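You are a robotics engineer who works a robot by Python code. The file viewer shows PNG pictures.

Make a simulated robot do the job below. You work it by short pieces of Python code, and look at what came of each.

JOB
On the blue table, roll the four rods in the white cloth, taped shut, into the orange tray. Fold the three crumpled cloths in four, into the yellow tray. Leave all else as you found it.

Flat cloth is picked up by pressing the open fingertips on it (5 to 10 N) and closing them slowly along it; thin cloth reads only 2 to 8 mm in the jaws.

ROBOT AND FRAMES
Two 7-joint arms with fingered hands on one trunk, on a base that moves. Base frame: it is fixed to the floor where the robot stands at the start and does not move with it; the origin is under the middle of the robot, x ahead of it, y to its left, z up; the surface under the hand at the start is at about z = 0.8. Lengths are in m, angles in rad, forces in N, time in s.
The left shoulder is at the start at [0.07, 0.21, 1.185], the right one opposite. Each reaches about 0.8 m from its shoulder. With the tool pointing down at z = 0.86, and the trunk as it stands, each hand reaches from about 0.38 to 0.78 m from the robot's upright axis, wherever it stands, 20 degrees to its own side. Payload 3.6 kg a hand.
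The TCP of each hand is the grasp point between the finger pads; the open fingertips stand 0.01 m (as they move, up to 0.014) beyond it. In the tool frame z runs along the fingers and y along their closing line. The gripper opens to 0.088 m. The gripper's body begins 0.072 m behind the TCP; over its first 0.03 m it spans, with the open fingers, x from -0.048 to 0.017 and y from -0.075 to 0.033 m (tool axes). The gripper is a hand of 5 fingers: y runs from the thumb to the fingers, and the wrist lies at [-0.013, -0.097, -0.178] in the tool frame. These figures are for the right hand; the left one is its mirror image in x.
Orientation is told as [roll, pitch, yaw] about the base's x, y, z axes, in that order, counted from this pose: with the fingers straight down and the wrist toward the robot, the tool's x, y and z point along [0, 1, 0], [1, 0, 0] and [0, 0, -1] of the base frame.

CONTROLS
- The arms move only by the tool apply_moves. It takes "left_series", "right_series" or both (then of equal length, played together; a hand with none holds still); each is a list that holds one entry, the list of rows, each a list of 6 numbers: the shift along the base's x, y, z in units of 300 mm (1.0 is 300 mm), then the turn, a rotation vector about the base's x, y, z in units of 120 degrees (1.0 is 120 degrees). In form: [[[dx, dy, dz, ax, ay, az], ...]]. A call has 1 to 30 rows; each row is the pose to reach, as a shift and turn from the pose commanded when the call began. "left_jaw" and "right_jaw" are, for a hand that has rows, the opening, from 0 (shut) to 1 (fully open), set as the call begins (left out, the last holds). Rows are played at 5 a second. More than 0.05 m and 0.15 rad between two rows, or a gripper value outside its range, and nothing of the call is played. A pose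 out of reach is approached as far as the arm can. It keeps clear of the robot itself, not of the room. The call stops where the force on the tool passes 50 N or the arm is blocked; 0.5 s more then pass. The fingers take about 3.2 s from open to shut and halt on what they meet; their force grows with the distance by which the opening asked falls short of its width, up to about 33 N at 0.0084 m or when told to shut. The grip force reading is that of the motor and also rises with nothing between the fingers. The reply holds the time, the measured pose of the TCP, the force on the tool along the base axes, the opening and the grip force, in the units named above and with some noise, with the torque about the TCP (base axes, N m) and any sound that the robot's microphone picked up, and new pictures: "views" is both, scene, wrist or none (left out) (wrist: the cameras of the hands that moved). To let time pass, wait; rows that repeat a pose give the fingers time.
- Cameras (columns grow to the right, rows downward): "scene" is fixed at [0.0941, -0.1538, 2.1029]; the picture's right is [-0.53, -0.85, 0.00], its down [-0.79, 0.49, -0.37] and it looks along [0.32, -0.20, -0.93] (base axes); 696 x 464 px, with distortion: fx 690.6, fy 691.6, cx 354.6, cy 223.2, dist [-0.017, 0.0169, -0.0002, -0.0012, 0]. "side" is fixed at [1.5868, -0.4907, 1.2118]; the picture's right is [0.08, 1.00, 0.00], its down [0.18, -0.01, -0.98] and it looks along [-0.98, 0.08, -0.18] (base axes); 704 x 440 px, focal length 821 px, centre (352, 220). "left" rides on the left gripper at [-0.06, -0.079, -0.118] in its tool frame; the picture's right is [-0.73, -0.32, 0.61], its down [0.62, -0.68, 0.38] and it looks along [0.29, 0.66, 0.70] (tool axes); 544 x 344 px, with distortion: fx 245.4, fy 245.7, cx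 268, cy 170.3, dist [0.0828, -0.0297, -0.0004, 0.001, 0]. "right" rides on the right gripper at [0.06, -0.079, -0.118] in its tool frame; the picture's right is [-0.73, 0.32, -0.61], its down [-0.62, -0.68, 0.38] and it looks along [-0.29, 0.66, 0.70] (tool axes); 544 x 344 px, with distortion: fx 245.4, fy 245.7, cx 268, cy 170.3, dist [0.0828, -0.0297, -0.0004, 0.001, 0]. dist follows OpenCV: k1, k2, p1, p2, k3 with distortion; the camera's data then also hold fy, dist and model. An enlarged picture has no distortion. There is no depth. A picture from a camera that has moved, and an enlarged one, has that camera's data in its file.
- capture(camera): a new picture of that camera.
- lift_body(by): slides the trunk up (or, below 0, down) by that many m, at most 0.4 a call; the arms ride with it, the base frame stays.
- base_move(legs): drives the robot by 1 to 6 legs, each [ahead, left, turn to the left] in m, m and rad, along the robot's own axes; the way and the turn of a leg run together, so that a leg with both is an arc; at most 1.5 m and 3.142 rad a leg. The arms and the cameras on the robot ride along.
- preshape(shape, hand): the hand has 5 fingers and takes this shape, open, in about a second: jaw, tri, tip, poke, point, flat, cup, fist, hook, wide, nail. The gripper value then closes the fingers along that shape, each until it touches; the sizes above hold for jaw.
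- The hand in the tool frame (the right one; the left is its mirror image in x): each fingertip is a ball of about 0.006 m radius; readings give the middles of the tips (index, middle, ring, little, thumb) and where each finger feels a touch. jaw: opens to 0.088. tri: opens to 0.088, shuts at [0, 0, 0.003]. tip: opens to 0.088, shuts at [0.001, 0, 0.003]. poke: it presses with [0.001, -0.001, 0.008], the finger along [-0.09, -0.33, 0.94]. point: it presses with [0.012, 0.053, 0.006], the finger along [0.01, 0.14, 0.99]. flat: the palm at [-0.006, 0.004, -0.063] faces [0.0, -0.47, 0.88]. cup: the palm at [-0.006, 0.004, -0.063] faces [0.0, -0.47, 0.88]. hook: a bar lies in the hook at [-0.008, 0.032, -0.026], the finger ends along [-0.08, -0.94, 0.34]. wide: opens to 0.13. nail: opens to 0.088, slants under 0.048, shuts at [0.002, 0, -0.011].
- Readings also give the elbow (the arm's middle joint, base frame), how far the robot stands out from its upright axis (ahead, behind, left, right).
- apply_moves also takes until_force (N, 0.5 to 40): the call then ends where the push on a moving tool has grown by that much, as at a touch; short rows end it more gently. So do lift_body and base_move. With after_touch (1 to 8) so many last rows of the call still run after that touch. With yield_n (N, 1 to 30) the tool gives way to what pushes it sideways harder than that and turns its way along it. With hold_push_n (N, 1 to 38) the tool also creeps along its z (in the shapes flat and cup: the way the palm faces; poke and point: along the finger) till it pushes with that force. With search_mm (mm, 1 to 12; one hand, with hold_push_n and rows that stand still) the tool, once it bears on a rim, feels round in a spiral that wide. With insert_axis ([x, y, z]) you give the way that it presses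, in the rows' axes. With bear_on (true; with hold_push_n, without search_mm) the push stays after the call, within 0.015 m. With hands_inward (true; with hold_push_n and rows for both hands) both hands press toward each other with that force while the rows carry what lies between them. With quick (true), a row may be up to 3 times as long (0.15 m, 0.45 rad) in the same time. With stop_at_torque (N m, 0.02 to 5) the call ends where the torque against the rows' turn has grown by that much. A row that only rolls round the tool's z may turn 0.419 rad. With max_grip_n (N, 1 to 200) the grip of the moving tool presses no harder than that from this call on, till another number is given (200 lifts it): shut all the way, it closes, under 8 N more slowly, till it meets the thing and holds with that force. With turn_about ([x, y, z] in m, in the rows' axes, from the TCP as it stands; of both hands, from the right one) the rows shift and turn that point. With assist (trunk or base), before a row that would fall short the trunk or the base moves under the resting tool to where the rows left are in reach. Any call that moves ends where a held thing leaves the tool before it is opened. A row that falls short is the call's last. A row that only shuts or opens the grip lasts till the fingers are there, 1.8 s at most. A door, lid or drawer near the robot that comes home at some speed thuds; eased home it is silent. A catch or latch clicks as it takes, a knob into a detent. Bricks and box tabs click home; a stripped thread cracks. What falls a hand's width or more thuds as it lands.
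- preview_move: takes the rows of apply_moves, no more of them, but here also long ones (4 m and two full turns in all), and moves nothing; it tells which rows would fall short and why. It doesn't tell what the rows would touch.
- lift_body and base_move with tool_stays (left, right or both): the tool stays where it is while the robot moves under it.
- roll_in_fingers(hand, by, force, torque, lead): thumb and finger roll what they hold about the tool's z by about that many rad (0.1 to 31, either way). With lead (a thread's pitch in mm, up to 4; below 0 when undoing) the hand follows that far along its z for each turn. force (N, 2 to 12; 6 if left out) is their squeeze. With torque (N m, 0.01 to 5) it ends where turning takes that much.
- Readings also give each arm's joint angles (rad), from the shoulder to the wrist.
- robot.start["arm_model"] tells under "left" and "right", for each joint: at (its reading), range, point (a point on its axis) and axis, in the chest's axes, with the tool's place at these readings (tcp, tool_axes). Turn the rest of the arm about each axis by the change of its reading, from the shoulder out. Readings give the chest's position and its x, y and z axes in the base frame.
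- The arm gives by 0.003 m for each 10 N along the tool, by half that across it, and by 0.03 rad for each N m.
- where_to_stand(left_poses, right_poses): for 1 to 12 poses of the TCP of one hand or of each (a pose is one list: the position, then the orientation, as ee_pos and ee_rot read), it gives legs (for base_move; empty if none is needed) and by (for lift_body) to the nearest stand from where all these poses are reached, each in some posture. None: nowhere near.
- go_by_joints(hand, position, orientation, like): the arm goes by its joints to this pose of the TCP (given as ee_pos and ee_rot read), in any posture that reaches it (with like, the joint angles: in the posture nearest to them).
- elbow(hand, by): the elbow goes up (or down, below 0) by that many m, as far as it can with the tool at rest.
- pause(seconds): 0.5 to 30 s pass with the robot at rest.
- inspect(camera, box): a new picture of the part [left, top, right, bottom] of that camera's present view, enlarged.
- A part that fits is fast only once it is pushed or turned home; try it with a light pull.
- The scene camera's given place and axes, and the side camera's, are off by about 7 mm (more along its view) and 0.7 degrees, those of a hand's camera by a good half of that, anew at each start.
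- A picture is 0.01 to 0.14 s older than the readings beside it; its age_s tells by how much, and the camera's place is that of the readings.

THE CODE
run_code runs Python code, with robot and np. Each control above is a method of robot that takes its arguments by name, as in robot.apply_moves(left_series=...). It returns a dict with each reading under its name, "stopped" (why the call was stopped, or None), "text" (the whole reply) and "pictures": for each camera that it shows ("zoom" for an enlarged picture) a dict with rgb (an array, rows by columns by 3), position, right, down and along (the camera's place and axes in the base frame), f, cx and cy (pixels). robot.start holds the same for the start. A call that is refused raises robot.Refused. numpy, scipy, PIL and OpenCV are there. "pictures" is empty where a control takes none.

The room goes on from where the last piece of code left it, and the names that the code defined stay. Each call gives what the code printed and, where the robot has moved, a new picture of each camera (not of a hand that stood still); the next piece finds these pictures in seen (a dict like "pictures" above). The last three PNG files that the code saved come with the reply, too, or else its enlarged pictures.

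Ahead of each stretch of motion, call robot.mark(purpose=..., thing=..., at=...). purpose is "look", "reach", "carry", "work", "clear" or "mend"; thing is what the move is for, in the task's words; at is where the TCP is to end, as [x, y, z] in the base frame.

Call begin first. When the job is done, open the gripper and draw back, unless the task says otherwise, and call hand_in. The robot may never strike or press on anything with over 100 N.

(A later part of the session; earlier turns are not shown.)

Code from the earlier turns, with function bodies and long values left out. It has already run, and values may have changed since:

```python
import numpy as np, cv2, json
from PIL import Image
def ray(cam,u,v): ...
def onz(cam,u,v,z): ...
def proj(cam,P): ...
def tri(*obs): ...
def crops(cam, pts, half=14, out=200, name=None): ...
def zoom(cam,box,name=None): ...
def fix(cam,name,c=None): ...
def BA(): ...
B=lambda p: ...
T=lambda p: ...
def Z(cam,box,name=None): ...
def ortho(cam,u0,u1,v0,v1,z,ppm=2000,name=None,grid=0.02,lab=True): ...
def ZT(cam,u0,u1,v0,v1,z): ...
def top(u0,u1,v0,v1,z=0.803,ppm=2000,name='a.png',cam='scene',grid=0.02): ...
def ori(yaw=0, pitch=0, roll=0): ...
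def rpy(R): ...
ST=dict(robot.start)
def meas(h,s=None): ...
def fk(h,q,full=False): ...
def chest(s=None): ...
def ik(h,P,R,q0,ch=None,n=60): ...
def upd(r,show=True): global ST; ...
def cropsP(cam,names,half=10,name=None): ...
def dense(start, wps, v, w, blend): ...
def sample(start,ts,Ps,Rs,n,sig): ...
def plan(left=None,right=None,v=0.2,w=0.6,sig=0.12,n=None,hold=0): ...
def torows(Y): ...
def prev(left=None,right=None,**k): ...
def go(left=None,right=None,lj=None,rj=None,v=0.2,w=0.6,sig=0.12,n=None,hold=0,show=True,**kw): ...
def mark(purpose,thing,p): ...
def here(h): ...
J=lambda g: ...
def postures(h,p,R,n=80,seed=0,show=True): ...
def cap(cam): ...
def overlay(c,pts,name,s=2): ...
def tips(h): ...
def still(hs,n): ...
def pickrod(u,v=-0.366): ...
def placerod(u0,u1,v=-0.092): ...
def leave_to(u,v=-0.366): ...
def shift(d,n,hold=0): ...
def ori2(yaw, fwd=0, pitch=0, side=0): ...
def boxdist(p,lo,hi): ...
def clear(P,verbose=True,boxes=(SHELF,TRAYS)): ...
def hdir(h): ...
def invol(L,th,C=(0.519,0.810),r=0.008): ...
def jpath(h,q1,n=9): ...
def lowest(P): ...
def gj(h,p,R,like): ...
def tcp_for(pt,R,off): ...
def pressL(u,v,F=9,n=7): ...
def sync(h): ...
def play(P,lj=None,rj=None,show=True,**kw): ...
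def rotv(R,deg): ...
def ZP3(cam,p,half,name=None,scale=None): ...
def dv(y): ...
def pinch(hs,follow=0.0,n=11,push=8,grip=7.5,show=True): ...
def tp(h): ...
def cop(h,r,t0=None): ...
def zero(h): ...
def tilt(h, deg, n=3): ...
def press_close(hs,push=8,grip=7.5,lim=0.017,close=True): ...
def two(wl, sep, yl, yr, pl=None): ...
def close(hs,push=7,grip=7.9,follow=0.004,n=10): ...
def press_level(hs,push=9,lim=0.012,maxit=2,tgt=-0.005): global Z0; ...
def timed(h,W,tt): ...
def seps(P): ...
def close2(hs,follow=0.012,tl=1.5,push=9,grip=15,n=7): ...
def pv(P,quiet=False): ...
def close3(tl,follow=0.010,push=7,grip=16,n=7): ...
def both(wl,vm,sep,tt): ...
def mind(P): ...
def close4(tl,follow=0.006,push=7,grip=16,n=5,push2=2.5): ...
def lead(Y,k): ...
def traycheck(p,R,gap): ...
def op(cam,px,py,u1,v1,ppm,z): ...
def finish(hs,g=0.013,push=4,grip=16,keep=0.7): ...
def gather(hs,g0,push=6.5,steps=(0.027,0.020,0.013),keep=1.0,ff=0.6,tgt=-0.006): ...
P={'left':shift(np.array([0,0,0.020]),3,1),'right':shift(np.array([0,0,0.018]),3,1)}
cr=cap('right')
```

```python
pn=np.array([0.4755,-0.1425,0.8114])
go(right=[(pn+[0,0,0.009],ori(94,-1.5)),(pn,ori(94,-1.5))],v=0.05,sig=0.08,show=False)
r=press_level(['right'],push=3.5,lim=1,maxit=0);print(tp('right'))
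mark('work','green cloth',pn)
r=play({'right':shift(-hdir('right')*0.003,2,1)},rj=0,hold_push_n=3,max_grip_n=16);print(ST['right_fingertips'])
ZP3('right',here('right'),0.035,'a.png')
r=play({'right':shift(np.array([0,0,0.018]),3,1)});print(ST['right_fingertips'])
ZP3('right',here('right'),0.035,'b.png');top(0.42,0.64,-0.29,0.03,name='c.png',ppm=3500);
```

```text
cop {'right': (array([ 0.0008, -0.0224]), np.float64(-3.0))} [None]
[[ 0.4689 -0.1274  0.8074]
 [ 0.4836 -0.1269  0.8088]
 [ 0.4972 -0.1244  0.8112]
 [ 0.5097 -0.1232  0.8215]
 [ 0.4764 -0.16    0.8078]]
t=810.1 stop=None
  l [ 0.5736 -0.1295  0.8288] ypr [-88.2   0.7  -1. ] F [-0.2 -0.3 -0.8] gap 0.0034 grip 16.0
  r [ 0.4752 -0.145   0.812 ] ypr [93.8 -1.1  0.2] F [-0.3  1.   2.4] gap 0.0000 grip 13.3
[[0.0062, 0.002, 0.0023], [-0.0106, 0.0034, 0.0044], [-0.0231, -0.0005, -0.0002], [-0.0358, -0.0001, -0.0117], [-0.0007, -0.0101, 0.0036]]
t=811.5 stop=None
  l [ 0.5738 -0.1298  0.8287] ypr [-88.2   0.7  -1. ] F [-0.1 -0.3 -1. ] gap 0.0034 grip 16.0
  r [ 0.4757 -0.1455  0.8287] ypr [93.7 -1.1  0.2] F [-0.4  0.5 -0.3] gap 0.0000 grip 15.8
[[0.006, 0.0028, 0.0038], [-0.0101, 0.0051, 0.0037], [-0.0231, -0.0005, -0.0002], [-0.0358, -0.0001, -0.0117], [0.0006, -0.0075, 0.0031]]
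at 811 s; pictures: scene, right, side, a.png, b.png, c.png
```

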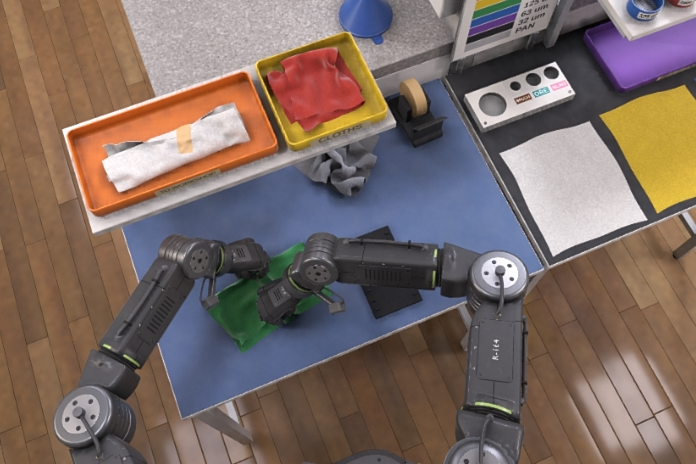

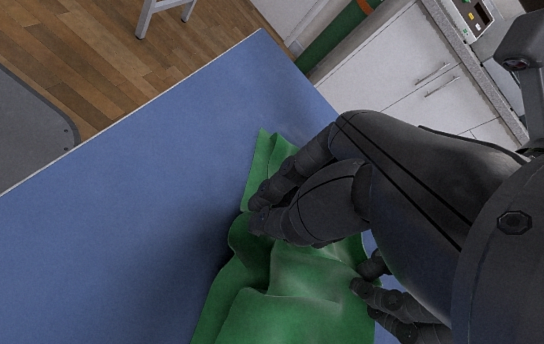

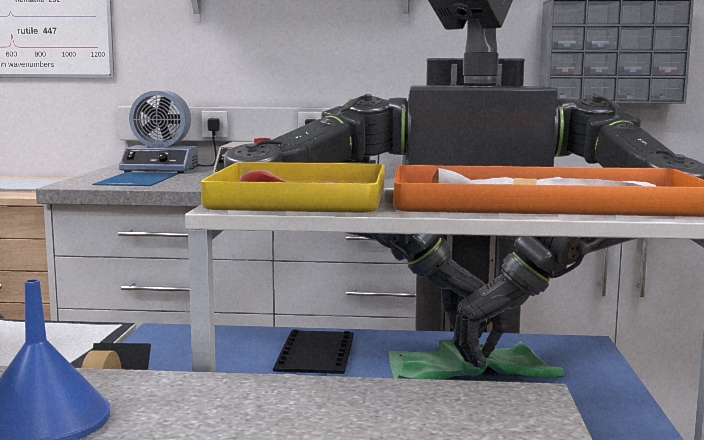

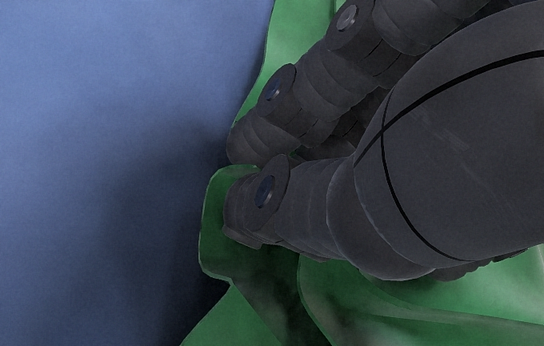

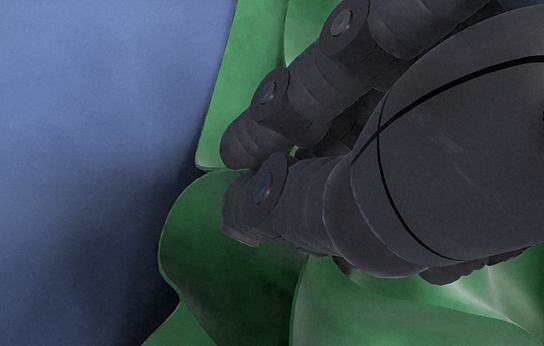

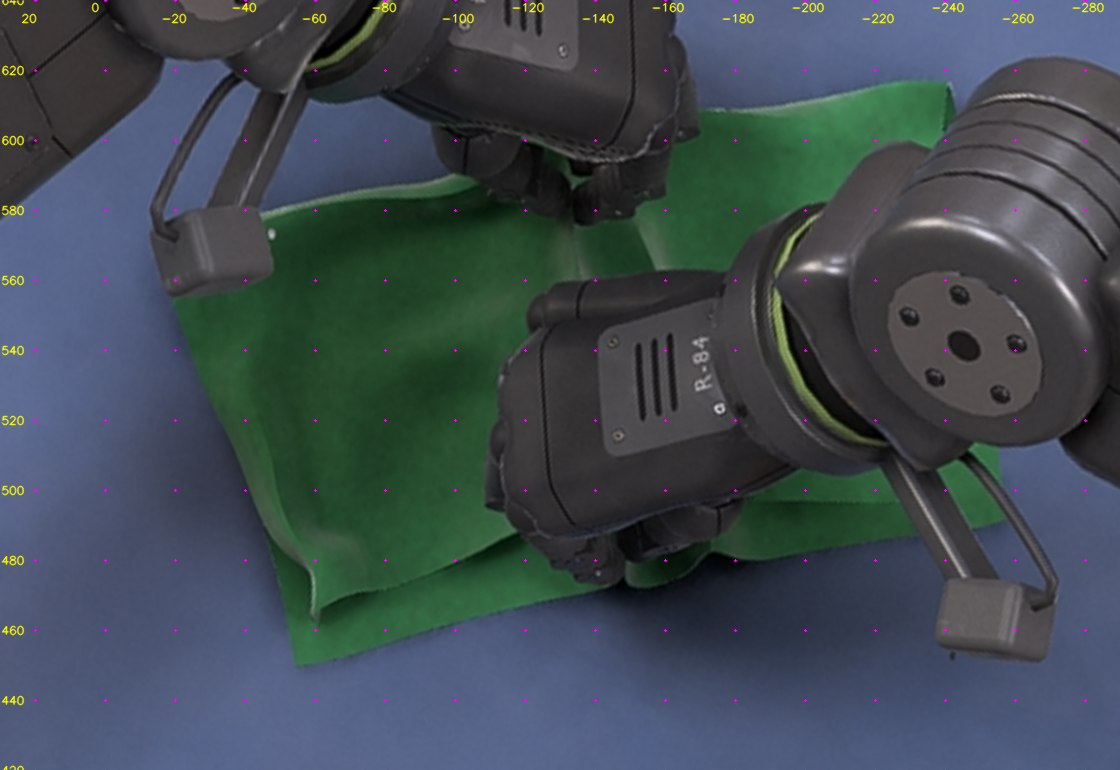

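```python
Lw=[([0.572,-0.127,0.865],ori(-89,0)),([0.566,-0.10,0.91],ori(-90,0)),([0.562,-0.04,0.952],ori(-90,0))]
Rw=[([0.473,-0.137,0.865],ori(93,0)),([0.466,-0.105,0.91],ori(91,0)),([0.461,-0.042,0.952],ori(90,0))]
tt=[0.5,0.5,0.6]
P=plan(left=timed('left',Lw,tt),right=timed('right',Rw,tt));seps(P);print(mind(P))
if pv(P):
    mark('work','green cloth',Rw[-1][0]);play(P)
    print(ST['left_fingertips'],ST['right_fingertips'])
    ZP3('scene',[0.51,-0.04,0.88],0.11,'a.png');ZP3('side',[0.52,-0.04,0.88],0.09,'b.png')
    cl=cap('left');cr=cap('right')
    Image.fromarray(np.vstack([cl['rgb'],cr['rgb']])).resize((1088,1376),Image.BICUBIC).save('c.png')
```

```text
sep [0.1   0.1   0.1   0.1   0.1   0.1   0.1   0.101 0.101 0.101]
[0.03  0.03  0.03  0.03  0.031 0.031 0.031 0.032 0.032 0.032]
['every row is in reach'] 10
left shelf clearance (np.float64(0.024), 2, 0) ik err 0.0002 q [ 1.49  0.55 -1.36  1.38  1.92 -1.25 -0.8 ] elbow [0.3553 0.2465 1.0895]
right shelf clearance (np.float64(0.116), 2, 0) ik err 0.0001 q [ 1.56  0.43 -1.49  1.74  1.76 -1.03 -0.3 ] elbow [ 0.3706 -0.4119  1.1065]
hands apart 0.027 2
left table clearance (np.float64(0.027), 0, 5)
right table clearance (np.float64(0.029), 0, 5)
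t=814.0 stop=None
  l [ 0.5618 -0.0399  0.9519] ypr [-89.9   0.1   0.1] F [-0.9 -1.  -0.2] gap 0.0034 grip 16.1
  r [ 0.4615 -0.0419  0.9515] ypr [89.7  0.1  0.4] F [-0.3 -0.2 -0.6] gap 0.0000 grip 16.2
[[-0.0039, 0.0088, 0.003], [0.01, 0.0072, 0.0031], [0.0226, 0.0034, 0.0006], [0.0356, 0.0043, -0.0099], [-0.0005, -0.0034, 0.0008]] [[0.006, 0.0028, 0.0038], [-0.0101, 0.0051, 0.0037], [-0.0231, -0.0005, -0.0002], [-0.0358, -0.0001, -0.0117], [0.0006, -0.0075, 0.0031]]
at 815 s; pictures: scene, right, left, side, a.png, b.png, c.png
```

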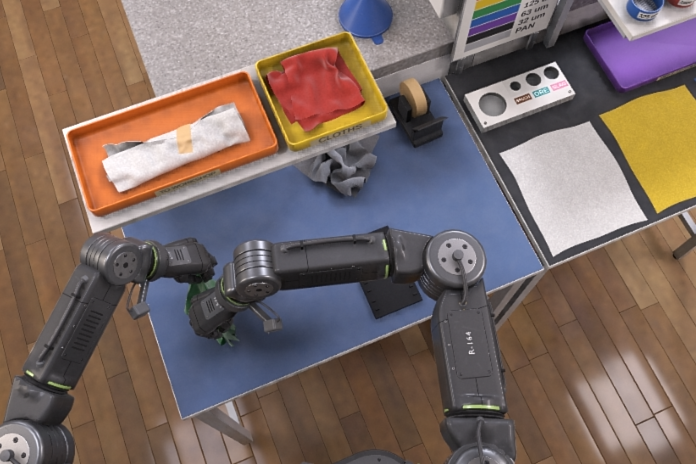

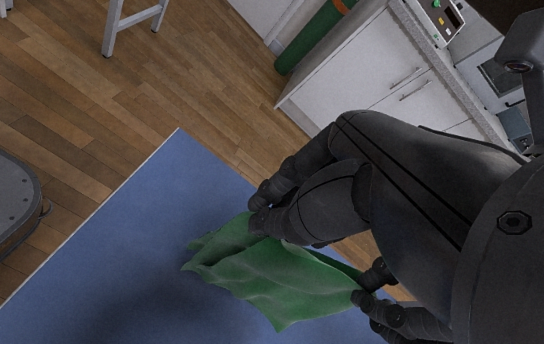

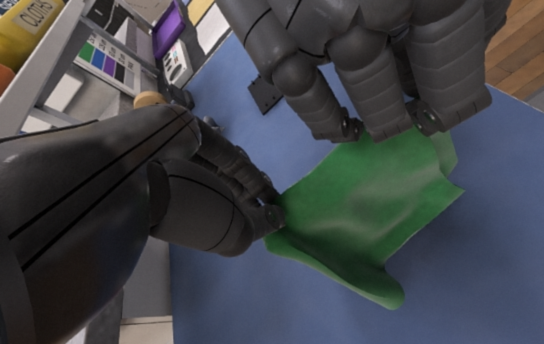

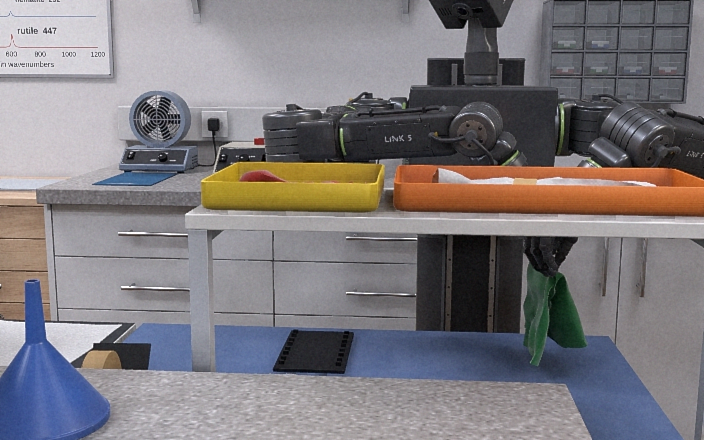

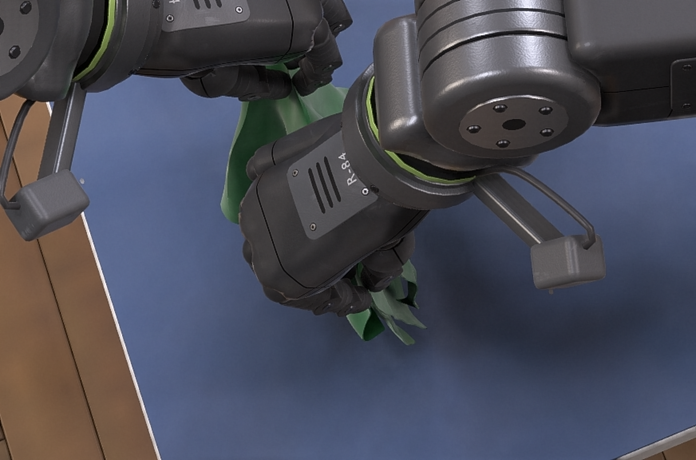

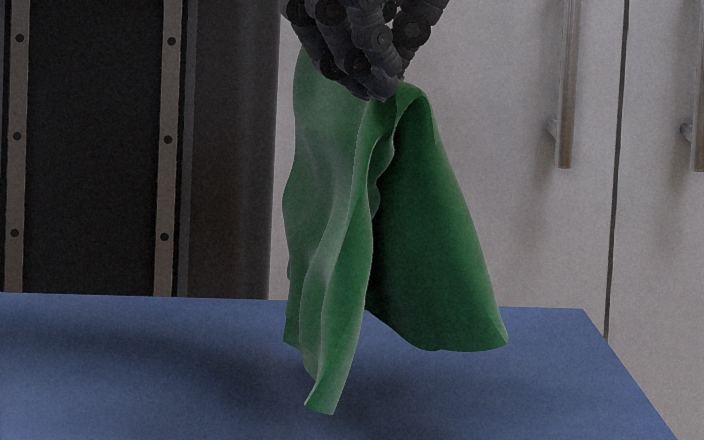

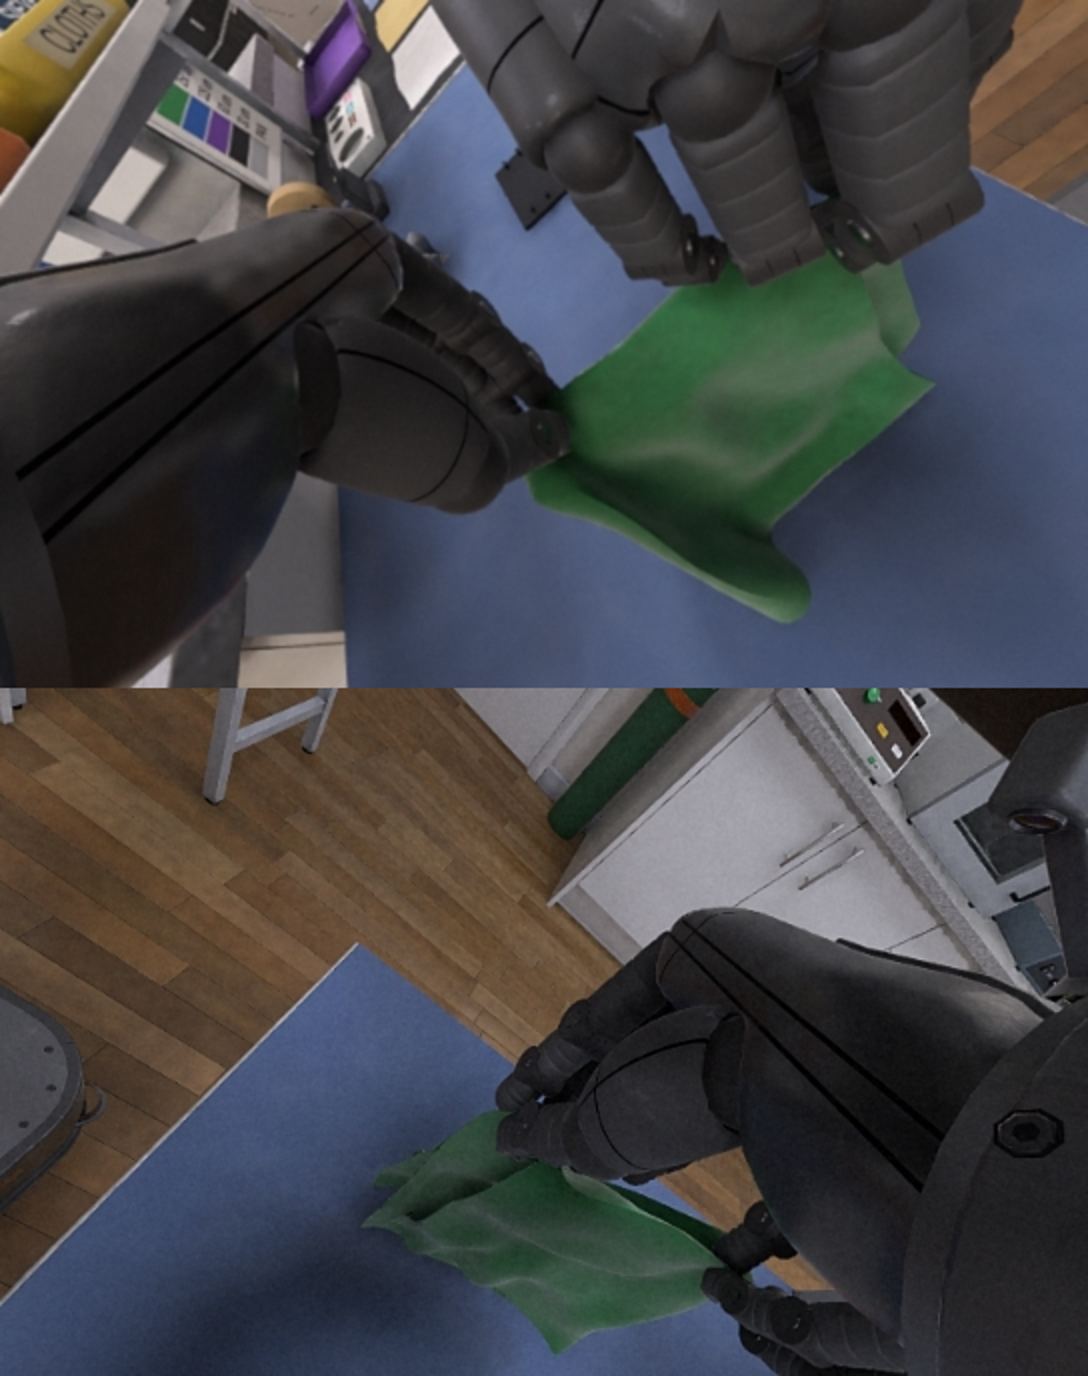

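```python
import inspect as _i
print(tp('left'),tp('right'))
```

```text
[[ 0.5579 -0.0487  0.9489]
 [ 0.5718 -0.0471  0.9488]
 [ 0.5844 -0.0433  0.9513]
 [ 0.5974 -0.0442  0.9619]
 [ 0.5613 -0.0365  0.9511]] [[ 0.4554 -0.0391  0.9477]
 [ 0.4716 -0.0369  0.9477]
 [ 0.4846 -0.0425  0.9515]
 [ 0.4973 -0.0422  0.9629]
 [ 0.4608 -0.0494  0.9484]]
at 815 s; pictures: none, as the robot has not moved
```

```python
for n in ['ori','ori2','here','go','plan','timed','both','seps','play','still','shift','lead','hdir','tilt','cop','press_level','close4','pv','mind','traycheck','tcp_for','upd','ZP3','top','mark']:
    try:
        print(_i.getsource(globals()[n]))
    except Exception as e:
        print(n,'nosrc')
print(here('left'),here('right'))
from PIL import Image
for c in ['scene','side']:
    cap(c)
print(type(seen))
```

```text
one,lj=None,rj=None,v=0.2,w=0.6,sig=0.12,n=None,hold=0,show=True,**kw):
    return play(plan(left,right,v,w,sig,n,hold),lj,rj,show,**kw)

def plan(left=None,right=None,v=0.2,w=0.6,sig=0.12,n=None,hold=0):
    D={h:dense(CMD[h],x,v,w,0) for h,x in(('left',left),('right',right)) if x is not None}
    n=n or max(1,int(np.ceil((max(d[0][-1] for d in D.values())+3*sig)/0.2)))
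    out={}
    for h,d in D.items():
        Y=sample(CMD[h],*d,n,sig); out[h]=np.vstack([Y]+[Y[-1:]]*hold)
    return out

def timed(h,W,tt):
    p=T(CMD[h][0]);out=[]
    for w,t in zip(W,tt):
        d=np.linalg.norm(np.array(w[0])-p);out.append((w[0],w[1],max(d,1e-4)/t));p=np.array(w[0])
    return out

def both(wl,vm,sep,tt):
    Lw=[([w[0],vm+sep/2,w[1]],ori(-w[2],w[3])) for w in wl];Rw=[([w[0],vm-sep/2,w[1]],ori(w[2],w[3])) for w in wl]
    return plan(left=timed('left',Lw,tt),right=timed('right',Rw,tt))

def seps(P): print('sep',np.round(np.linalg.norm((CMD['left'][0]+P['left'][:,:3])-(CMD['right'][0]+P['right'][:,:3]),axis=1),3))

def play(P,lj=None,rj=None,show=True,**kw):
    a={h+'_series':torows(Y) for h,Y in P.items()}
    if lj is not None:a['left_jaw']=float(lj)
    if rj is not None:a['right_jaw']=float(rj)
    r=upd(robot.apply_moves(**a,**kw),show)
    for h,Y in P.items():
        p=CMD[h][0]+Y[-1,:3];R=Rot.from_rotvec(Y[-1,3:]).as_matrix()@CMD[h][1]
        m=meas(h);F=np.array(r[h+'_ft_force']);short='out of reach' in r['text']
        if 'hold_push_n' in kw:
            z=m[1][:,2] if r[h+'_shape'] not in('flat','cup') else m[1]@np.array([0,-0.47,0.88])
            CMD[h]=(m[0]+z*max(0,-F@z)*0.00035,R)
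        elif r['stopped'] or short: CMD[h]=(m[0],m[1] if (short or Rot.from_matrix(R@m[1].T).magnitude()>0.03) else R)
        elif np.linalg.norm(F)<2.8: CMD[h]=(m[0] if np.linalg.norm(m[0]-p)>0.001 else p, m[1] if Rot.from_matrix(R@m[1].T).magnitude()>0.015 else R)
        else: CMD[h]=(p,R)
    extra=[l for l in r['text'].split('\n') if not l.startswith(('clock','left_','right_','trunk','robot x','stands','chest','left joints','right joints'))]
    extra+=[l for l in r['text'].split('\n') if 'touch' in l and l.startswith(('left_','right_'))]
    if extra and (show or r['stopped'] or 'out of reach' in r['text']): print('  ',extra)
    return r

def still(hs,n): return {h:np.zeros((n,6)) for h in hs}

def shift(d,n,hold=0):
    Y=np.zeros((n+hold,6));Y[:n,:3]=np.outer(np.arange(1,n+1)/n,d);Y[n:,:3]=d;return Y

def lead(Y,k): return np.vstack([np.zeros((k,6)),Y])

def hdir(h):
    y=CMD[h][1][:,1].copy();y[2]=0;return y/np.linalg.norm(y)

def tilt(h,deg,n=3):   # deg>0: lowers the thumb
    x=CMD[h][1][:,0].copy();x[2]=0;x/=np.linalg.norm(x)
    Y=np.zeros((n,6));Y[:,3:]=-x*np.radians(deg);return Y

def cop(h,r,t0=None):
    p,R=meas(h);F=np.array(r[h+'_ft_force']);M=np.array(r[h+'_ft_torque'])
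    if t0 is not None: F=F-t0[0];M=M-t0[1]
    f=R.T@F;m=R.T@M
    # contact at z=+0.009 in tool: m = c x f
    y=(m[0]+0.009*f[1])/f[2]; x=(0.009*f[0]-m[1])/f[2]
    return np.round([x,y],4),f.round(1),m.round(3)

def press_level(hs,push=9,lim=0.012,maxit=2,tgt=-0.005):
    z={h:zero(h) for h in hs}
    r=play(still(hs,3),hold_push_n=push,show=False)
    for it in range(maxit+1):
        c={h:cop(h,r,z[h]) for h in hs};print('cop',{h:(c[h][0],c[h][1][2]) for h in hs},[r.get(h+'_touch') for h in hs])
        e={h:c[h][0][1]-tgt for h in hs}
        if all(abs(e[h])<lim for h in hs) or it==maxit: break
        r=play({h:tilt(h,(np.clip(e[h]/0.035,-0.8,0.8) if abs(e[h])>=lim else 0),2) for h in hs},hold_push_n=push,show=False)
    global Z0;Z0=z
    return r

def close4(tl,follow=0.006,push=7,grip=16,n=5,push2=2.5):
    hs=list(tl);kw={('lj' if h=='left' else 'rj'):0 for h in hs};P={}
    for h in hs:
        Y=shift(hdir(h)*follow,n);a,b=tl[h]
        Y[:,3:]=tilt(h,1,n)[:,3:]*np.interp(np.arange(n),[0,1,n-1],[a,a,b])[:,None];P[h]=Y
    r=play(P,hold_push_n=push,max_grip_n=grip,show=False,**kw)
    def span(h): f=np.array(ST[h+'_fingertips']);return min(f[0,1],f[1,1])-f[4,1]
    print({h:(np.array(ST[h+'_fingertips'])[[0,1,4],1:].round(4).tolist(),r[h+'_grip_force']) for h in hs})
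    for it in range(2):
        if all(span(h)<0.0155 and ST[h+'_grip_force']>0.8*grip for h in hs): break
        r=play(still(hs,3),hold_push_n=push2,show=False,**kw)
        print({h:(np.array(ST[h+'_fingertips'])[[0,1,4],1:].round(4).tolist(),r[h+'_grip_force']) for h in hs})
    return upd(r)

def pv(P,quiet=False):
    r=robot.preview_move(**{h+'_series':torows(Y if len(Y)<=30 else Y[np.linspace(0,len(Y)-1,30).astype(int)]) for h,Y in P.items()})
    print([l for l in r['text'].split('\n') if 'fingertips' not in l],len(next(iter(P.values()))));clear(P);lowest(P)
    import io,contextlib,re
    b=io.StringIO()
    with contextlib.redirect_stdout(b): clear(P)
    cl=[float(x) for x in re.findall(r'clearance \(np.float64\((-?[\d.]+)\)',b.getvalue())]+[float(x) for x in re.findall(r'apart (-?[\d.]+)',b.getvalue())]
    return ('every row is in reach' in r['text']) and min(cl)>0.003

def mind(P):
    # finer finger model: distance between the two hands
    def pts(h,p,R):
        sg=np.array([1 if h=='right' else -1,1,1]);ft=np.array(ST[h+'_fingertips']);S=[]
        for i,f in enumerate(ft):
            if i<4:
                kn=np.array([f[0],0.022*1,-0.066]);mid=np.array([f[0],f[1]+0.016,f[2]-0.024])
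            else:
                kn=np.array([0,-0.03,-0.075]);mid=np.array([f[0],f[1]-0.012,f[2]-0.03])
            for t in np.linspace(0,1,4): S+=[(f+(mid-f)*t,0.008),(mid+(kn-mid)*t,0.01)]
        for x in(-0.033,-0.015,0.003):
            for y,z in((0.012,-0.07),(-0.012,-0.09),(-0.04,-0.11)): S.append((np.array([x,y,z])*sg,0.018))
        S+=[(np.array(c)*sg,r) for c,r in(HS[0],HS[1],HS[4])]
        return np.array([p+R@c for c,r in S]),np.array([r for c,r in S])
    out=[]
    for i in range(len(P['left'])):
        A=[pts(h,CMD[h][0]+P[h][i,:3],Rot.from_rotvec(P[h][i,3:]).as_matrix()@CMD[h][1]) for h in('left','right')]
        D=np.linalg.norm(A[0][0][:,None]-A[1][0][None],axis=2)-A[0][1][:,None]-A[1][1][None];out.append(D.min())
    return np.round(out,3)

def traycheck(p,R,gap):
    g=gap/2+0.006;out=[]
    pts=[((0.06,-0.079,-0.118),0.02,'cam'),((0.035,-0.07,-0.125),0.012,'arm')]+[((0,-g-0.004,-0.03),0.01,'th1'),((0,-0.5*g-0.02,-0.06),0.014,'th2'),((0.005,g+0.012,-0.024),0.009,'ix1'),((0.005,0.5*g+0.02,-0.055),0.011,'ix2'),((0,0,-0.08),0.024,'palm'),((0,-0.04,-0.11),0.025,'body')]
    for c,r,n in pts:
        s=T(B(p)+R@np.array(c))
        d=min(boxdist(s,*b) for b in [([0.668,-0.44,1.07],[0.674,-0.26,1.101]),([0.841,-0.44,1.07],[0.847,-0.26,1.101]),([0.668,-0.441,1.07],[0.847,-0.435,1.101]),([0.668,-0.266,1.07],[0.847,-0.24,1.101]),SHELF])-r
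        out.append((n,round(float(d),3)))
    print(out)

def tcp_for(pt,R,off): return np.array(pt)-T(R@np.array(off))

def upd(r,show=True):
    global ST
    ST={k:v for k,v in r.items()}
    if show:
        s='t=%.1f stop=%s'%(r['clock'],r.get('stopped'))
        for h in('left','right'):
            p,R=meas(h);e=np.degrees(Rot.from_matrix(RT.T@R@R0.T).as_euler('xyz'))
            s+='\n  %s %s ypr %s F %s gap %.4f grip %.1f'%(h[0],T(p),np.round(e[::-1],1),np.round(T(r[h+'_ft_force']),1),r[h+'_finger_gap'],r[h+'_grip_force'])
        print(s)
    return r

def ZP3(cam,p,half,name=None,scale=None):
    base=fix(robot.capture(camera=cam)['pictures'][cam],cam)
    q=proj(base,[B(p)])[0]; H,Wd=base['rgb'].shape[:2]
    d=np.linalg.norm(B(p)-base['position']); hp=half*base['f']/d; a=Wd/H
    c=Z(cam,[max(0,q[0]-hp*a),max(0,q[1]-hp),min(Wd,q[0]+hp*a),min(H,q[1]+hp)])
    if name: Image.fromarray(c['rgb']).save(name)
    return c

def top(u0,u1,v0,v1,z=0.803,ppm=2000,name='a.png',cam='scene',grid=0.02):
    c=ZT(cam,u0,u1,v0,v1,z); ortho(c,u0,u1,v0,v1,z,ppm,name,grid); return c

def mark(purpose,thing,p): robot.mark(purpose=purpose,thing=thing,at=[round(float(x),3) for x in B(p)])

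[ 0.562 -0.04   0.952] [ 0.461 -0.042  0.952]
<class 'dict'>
at 815 s; pictures: none, as the robot has not moved
```

```python
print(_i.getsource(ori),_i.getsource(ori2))
ZP3('side',[0.51,-0.04,0.88],0.13,'a.png')
top(0.36,0.88,-0.52,0.1,z=0.803,ppm=1300,name='b.png')
Image.fromarray(cap('scene')['rgb']).save('c.png')
```

```text
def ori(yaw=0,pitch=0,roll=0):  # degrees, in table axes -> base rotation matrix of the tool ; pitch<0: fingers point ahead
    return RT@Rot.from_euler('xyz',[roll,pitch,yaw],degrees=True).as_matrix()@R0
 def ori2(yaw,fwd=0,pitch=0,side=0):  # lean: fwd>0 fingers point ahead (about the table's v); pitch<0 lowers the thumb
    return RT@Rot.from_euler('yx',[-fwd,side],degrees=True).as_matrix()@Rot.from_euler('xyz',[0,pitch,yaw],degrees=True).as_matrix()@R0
at 815 s; pictures: a.png, b.png, c.png
```

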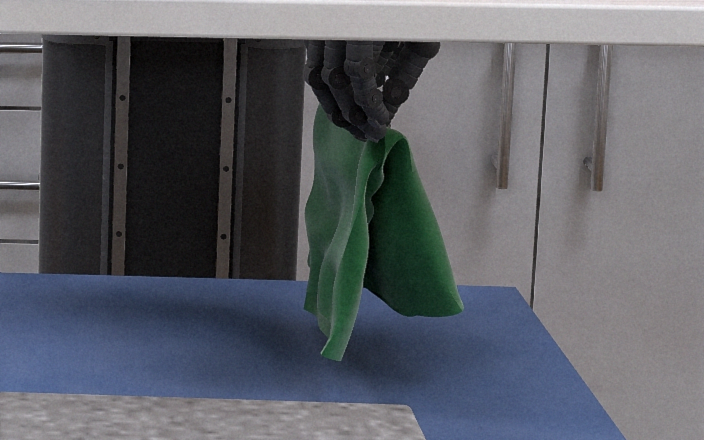

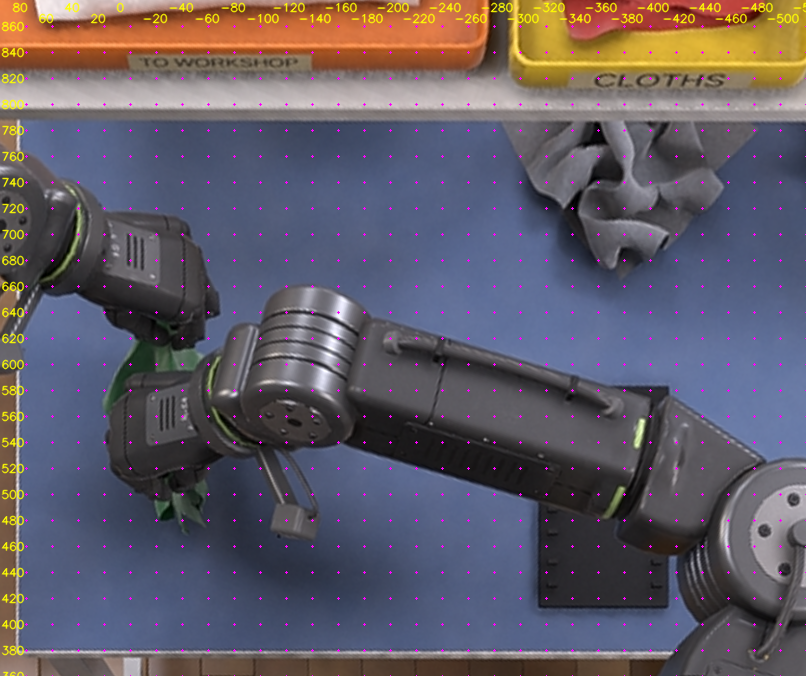

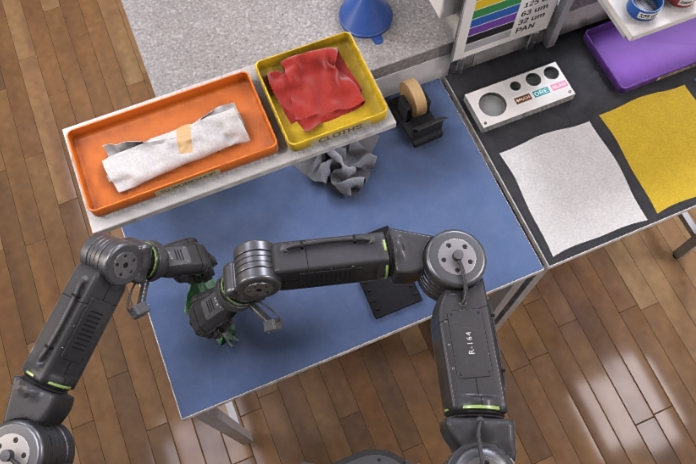

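```python
wl=[(-0.062,0.936,0),(-0.112,0.906,4),(-0.158,0.868,6)]
tt=[0.5,0.7,0.8]
Lw=[([0.562,v+0.001,z],ori(-90,p)) for v,z,p in wl];Rw=[([0.4615,v-0.001,z],ori(90,-p)) for v,z,p in wl]
P=plan(left=timed('left',Lw,tt),right=timed('right',Rw,tt))
ok=pv(P);print(mind(P));seps(P)
P2=plan(left=[([0.562,-0.2,0.822],ori(-90,0))],right=[([0.4615,-0.2,0.822],ori(90,0))]);pv(P2)
if ok:
    mark('work','green cloth',[0.4615,-0.159,0.868])
    play(P)
    ZP3('side',[0.51,-0.12,0.85],0.10,'a.png')
    ZP3('left',[0.52,-0.12,0.82],0.10,'b.png')
    ZP3('right',[0.5,-0.12,0.82],0.10,'c.png')
```

```text
['every row is in reach'] 12
left shelf clearance (np.float64(0.032), 11, 0) ik err 0.0001 q [ 1.42  0.19 -1.48  1.15  1.74 -1.13 -0.69] elbow [0.3828 0.1418 1.0622]
right shelf clearance (np.float64(0.132), 7, 0) ik err 0.0002 q [ 1.3   0.81 -1.46  1.87  1.81 -0.91 -0.68] elbow [ 0.3046 -0.512   1.05  ]
hands apart 0.029 4
left table clearance (np.float64(0.059), 11, 5)
right table clearance (np.float64(0.067), 11, 5)
[0.032 0.032 0.032 0.032 0.032 0.032 0.032 0.032 0.032 0.032 0.031 0.031]
sep [0.101 0.101 0.101 0.101 0.101 0.101 0.101 0.101 0.101 0.101 0.101 0.101]
['every row is in reach'] 7
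left shelf clearance (np.float64(0.032), 3, 0) ik err 0.0001 q [ 1.31  0.09 -1.47  1.02  1.75 -1.   -0.79] elbow [0.3775 0.1113 1.0288]
right shelf clearance (np.float64(0.133), 3, 0) ik err 0.0001 q [ 1.28  0.86 -1.54  1.84  1.76 -0.92 -0.75] elbow [ 0.2932 -0.5225  1.0448]
hands apart 0.029 6
left table clearance (np.float64(0.017), 6, 5)
right table clearance (np.float64(0.017), 6, 5)
t=817.9 stop=None
  l [ 0.5621 -0.1578  0.8681] ypr [-90.    5.9   0.3] F [-0.4  0.5 -1.1] gap 0.0034 grip 16.4
  r [ 0.4622 -0.1596  0.8676] ypr [89.7 -5.6  0.3] F [-0.6  1.1 -0.1] gap 0.0000 grip 15.7
at 818 s; pictures: scene, right, left, side, a.png, b.png, c.png
```

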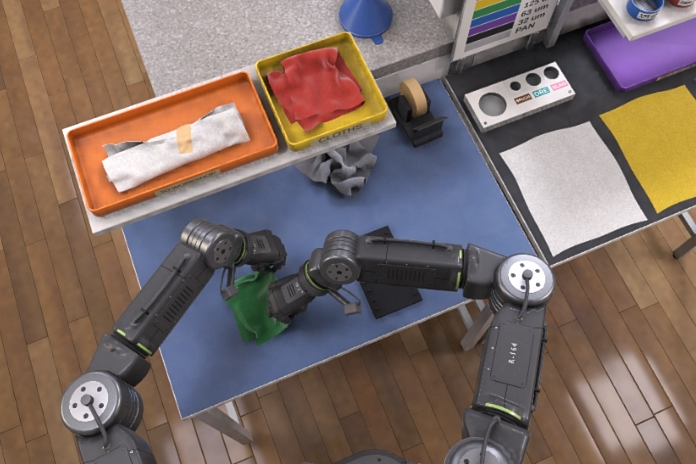

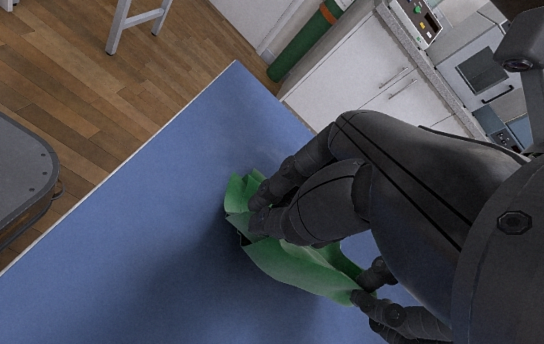

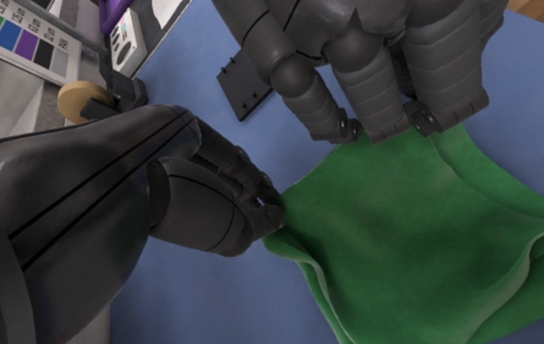

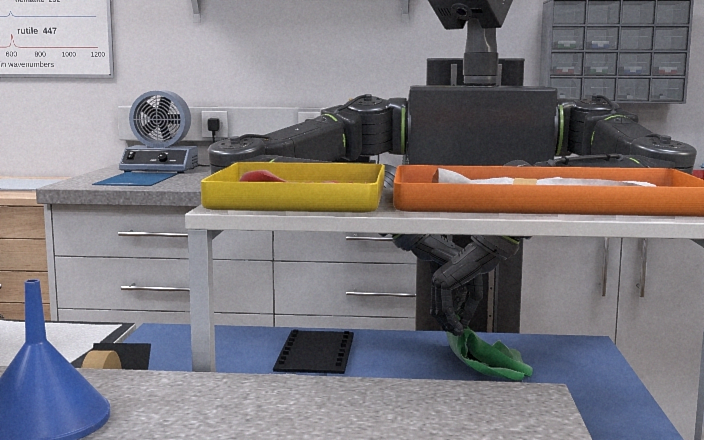

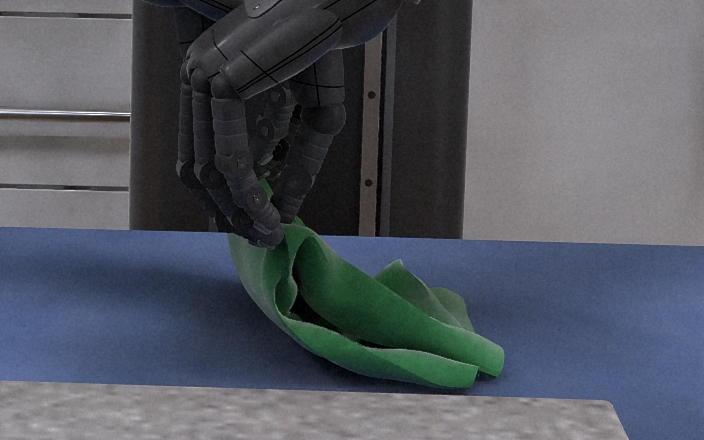

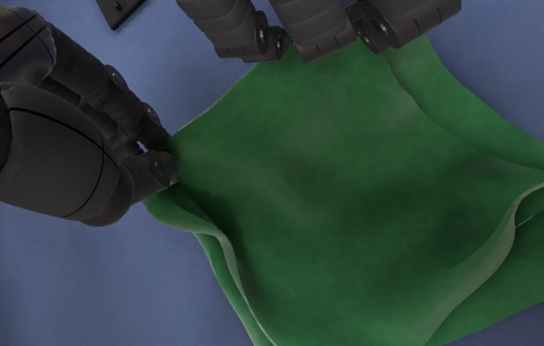

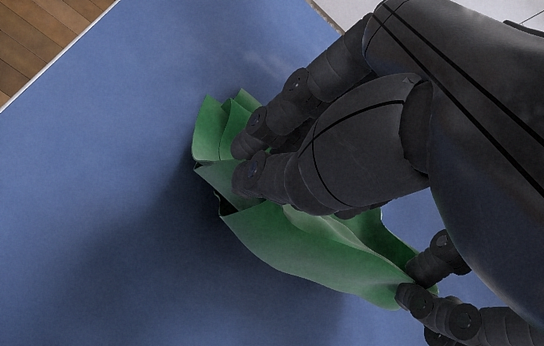

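```python
top(0.40,0.64,-0.24,0.0,z=0.808,ppm=3200,name='a.png')
c=cap('left');ortho(c,0.40,0.64,-0.24,0.0,0.808,3200,'b.png',0.02)
Image.fromarray(c['rgb']).resize((1088,688)).save('c.png')
```

```text
at 818 s; pictures: a.png, b.png, c.png
```

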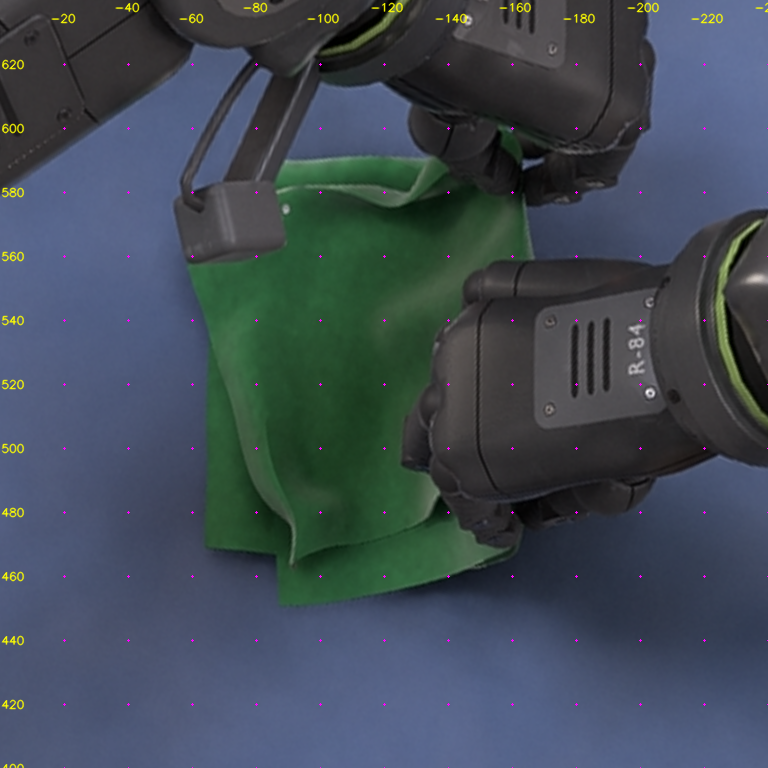

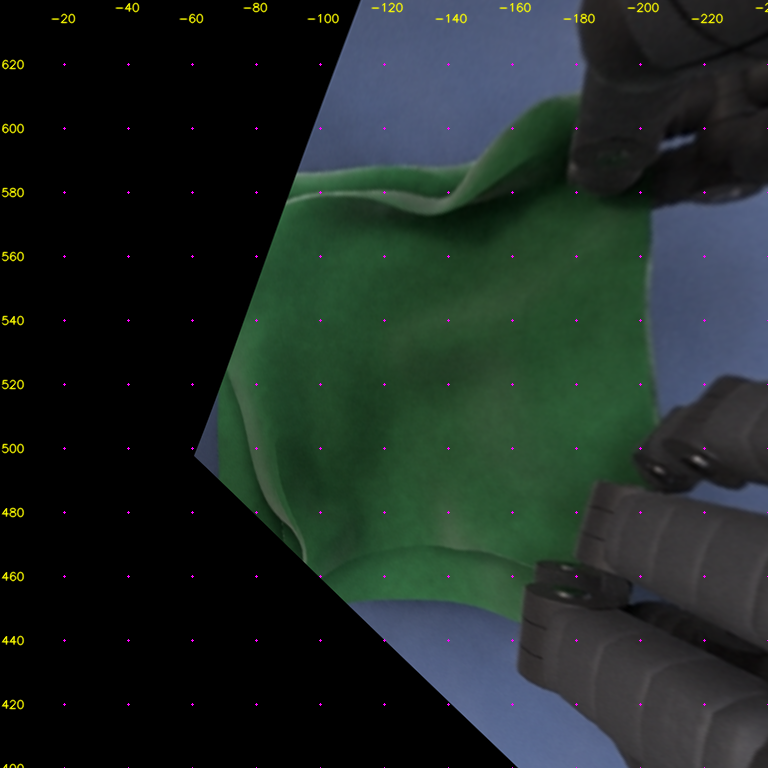

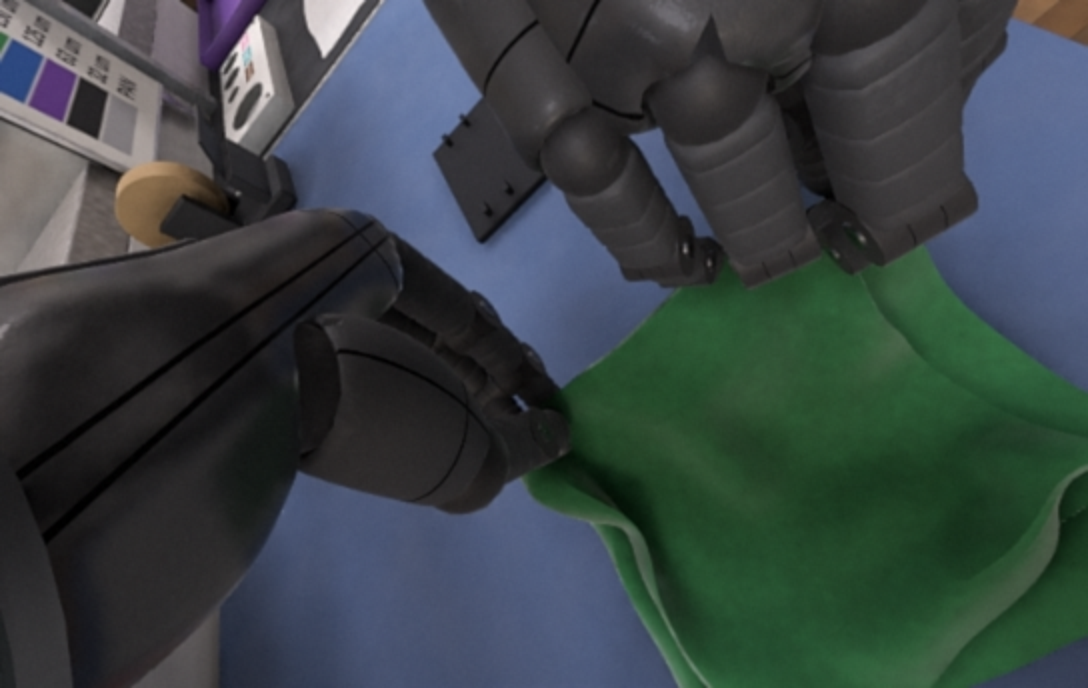

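```python
Lw=[([0.5615,-0.175,0.845],ori(-90,4)),([0.561,-0.180,0.825],ori(-90,2))];Rw=[([0.462,-0.168,0.845],ori(90,-4)),([0.462,-0.163,0.825],ori(90,-2))]
P=plan(left=timed('left',Lw,[0.45,0.55]),right=timed('right',Rw,[0.45,0.55]))
ok=pv(P);print(mind(P));seps(P)
if ok:
    mark('work','green cloth',[0.462,-0.163,0.825])
    play(P)
    ZP3('side',[0.51,-0.12,0.83],0.08,'a.png')
    top(0.40,0.64,-0.24,0.0,z=0.808,ppm=3200,name='b.png')
    Image.fromarray(cap('left')['rgb']).resize((1088,688)).save('c.png')
```

```text
['every row is in reach'] 7
left shelf clearance (np.float64(0.032), 0, 0) ik err 0.0002 q [ 1.32  0.15 -1.48  1.08  1.74 -1.03 -0.77] elbow [0.3781 0.1267 1.0331]
right shelf clearance (np.float64(0.133), 0, 0) ik err 0.0001 q [ 1.27  0.77 -1.52  1.83  1.72 -0.89 -0.67] elbow [ 0.3087 -0.5041  1.0371]
hands apart 0.028 0
left table clearance (np.float64(0.019), 6, 5)
right table clearance (np.float64(0.021), 6, 5)
[0.031 0.031 0.03  0.029 0.028 0.028 0.027]
sep [0.1 0.1 0.1 0.1 0.1 0.1 0.1]
t=819.7 stop=None
  l [ 0.5613 -0.1812  0.8256] ypr [-90.    2.    0.3] F [-1.1  0.2  0.1] gap 0.0034 grip 16.0
  r [ 0.4616 -0.163   0.8251] ypr [89.7 -2.1  0.1] F [-0.4  0.3  0.6] gap 0.0000 grip 16.4
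at 820 s; pictures: scene, right, left, side, a.png, b.png, c.png
```

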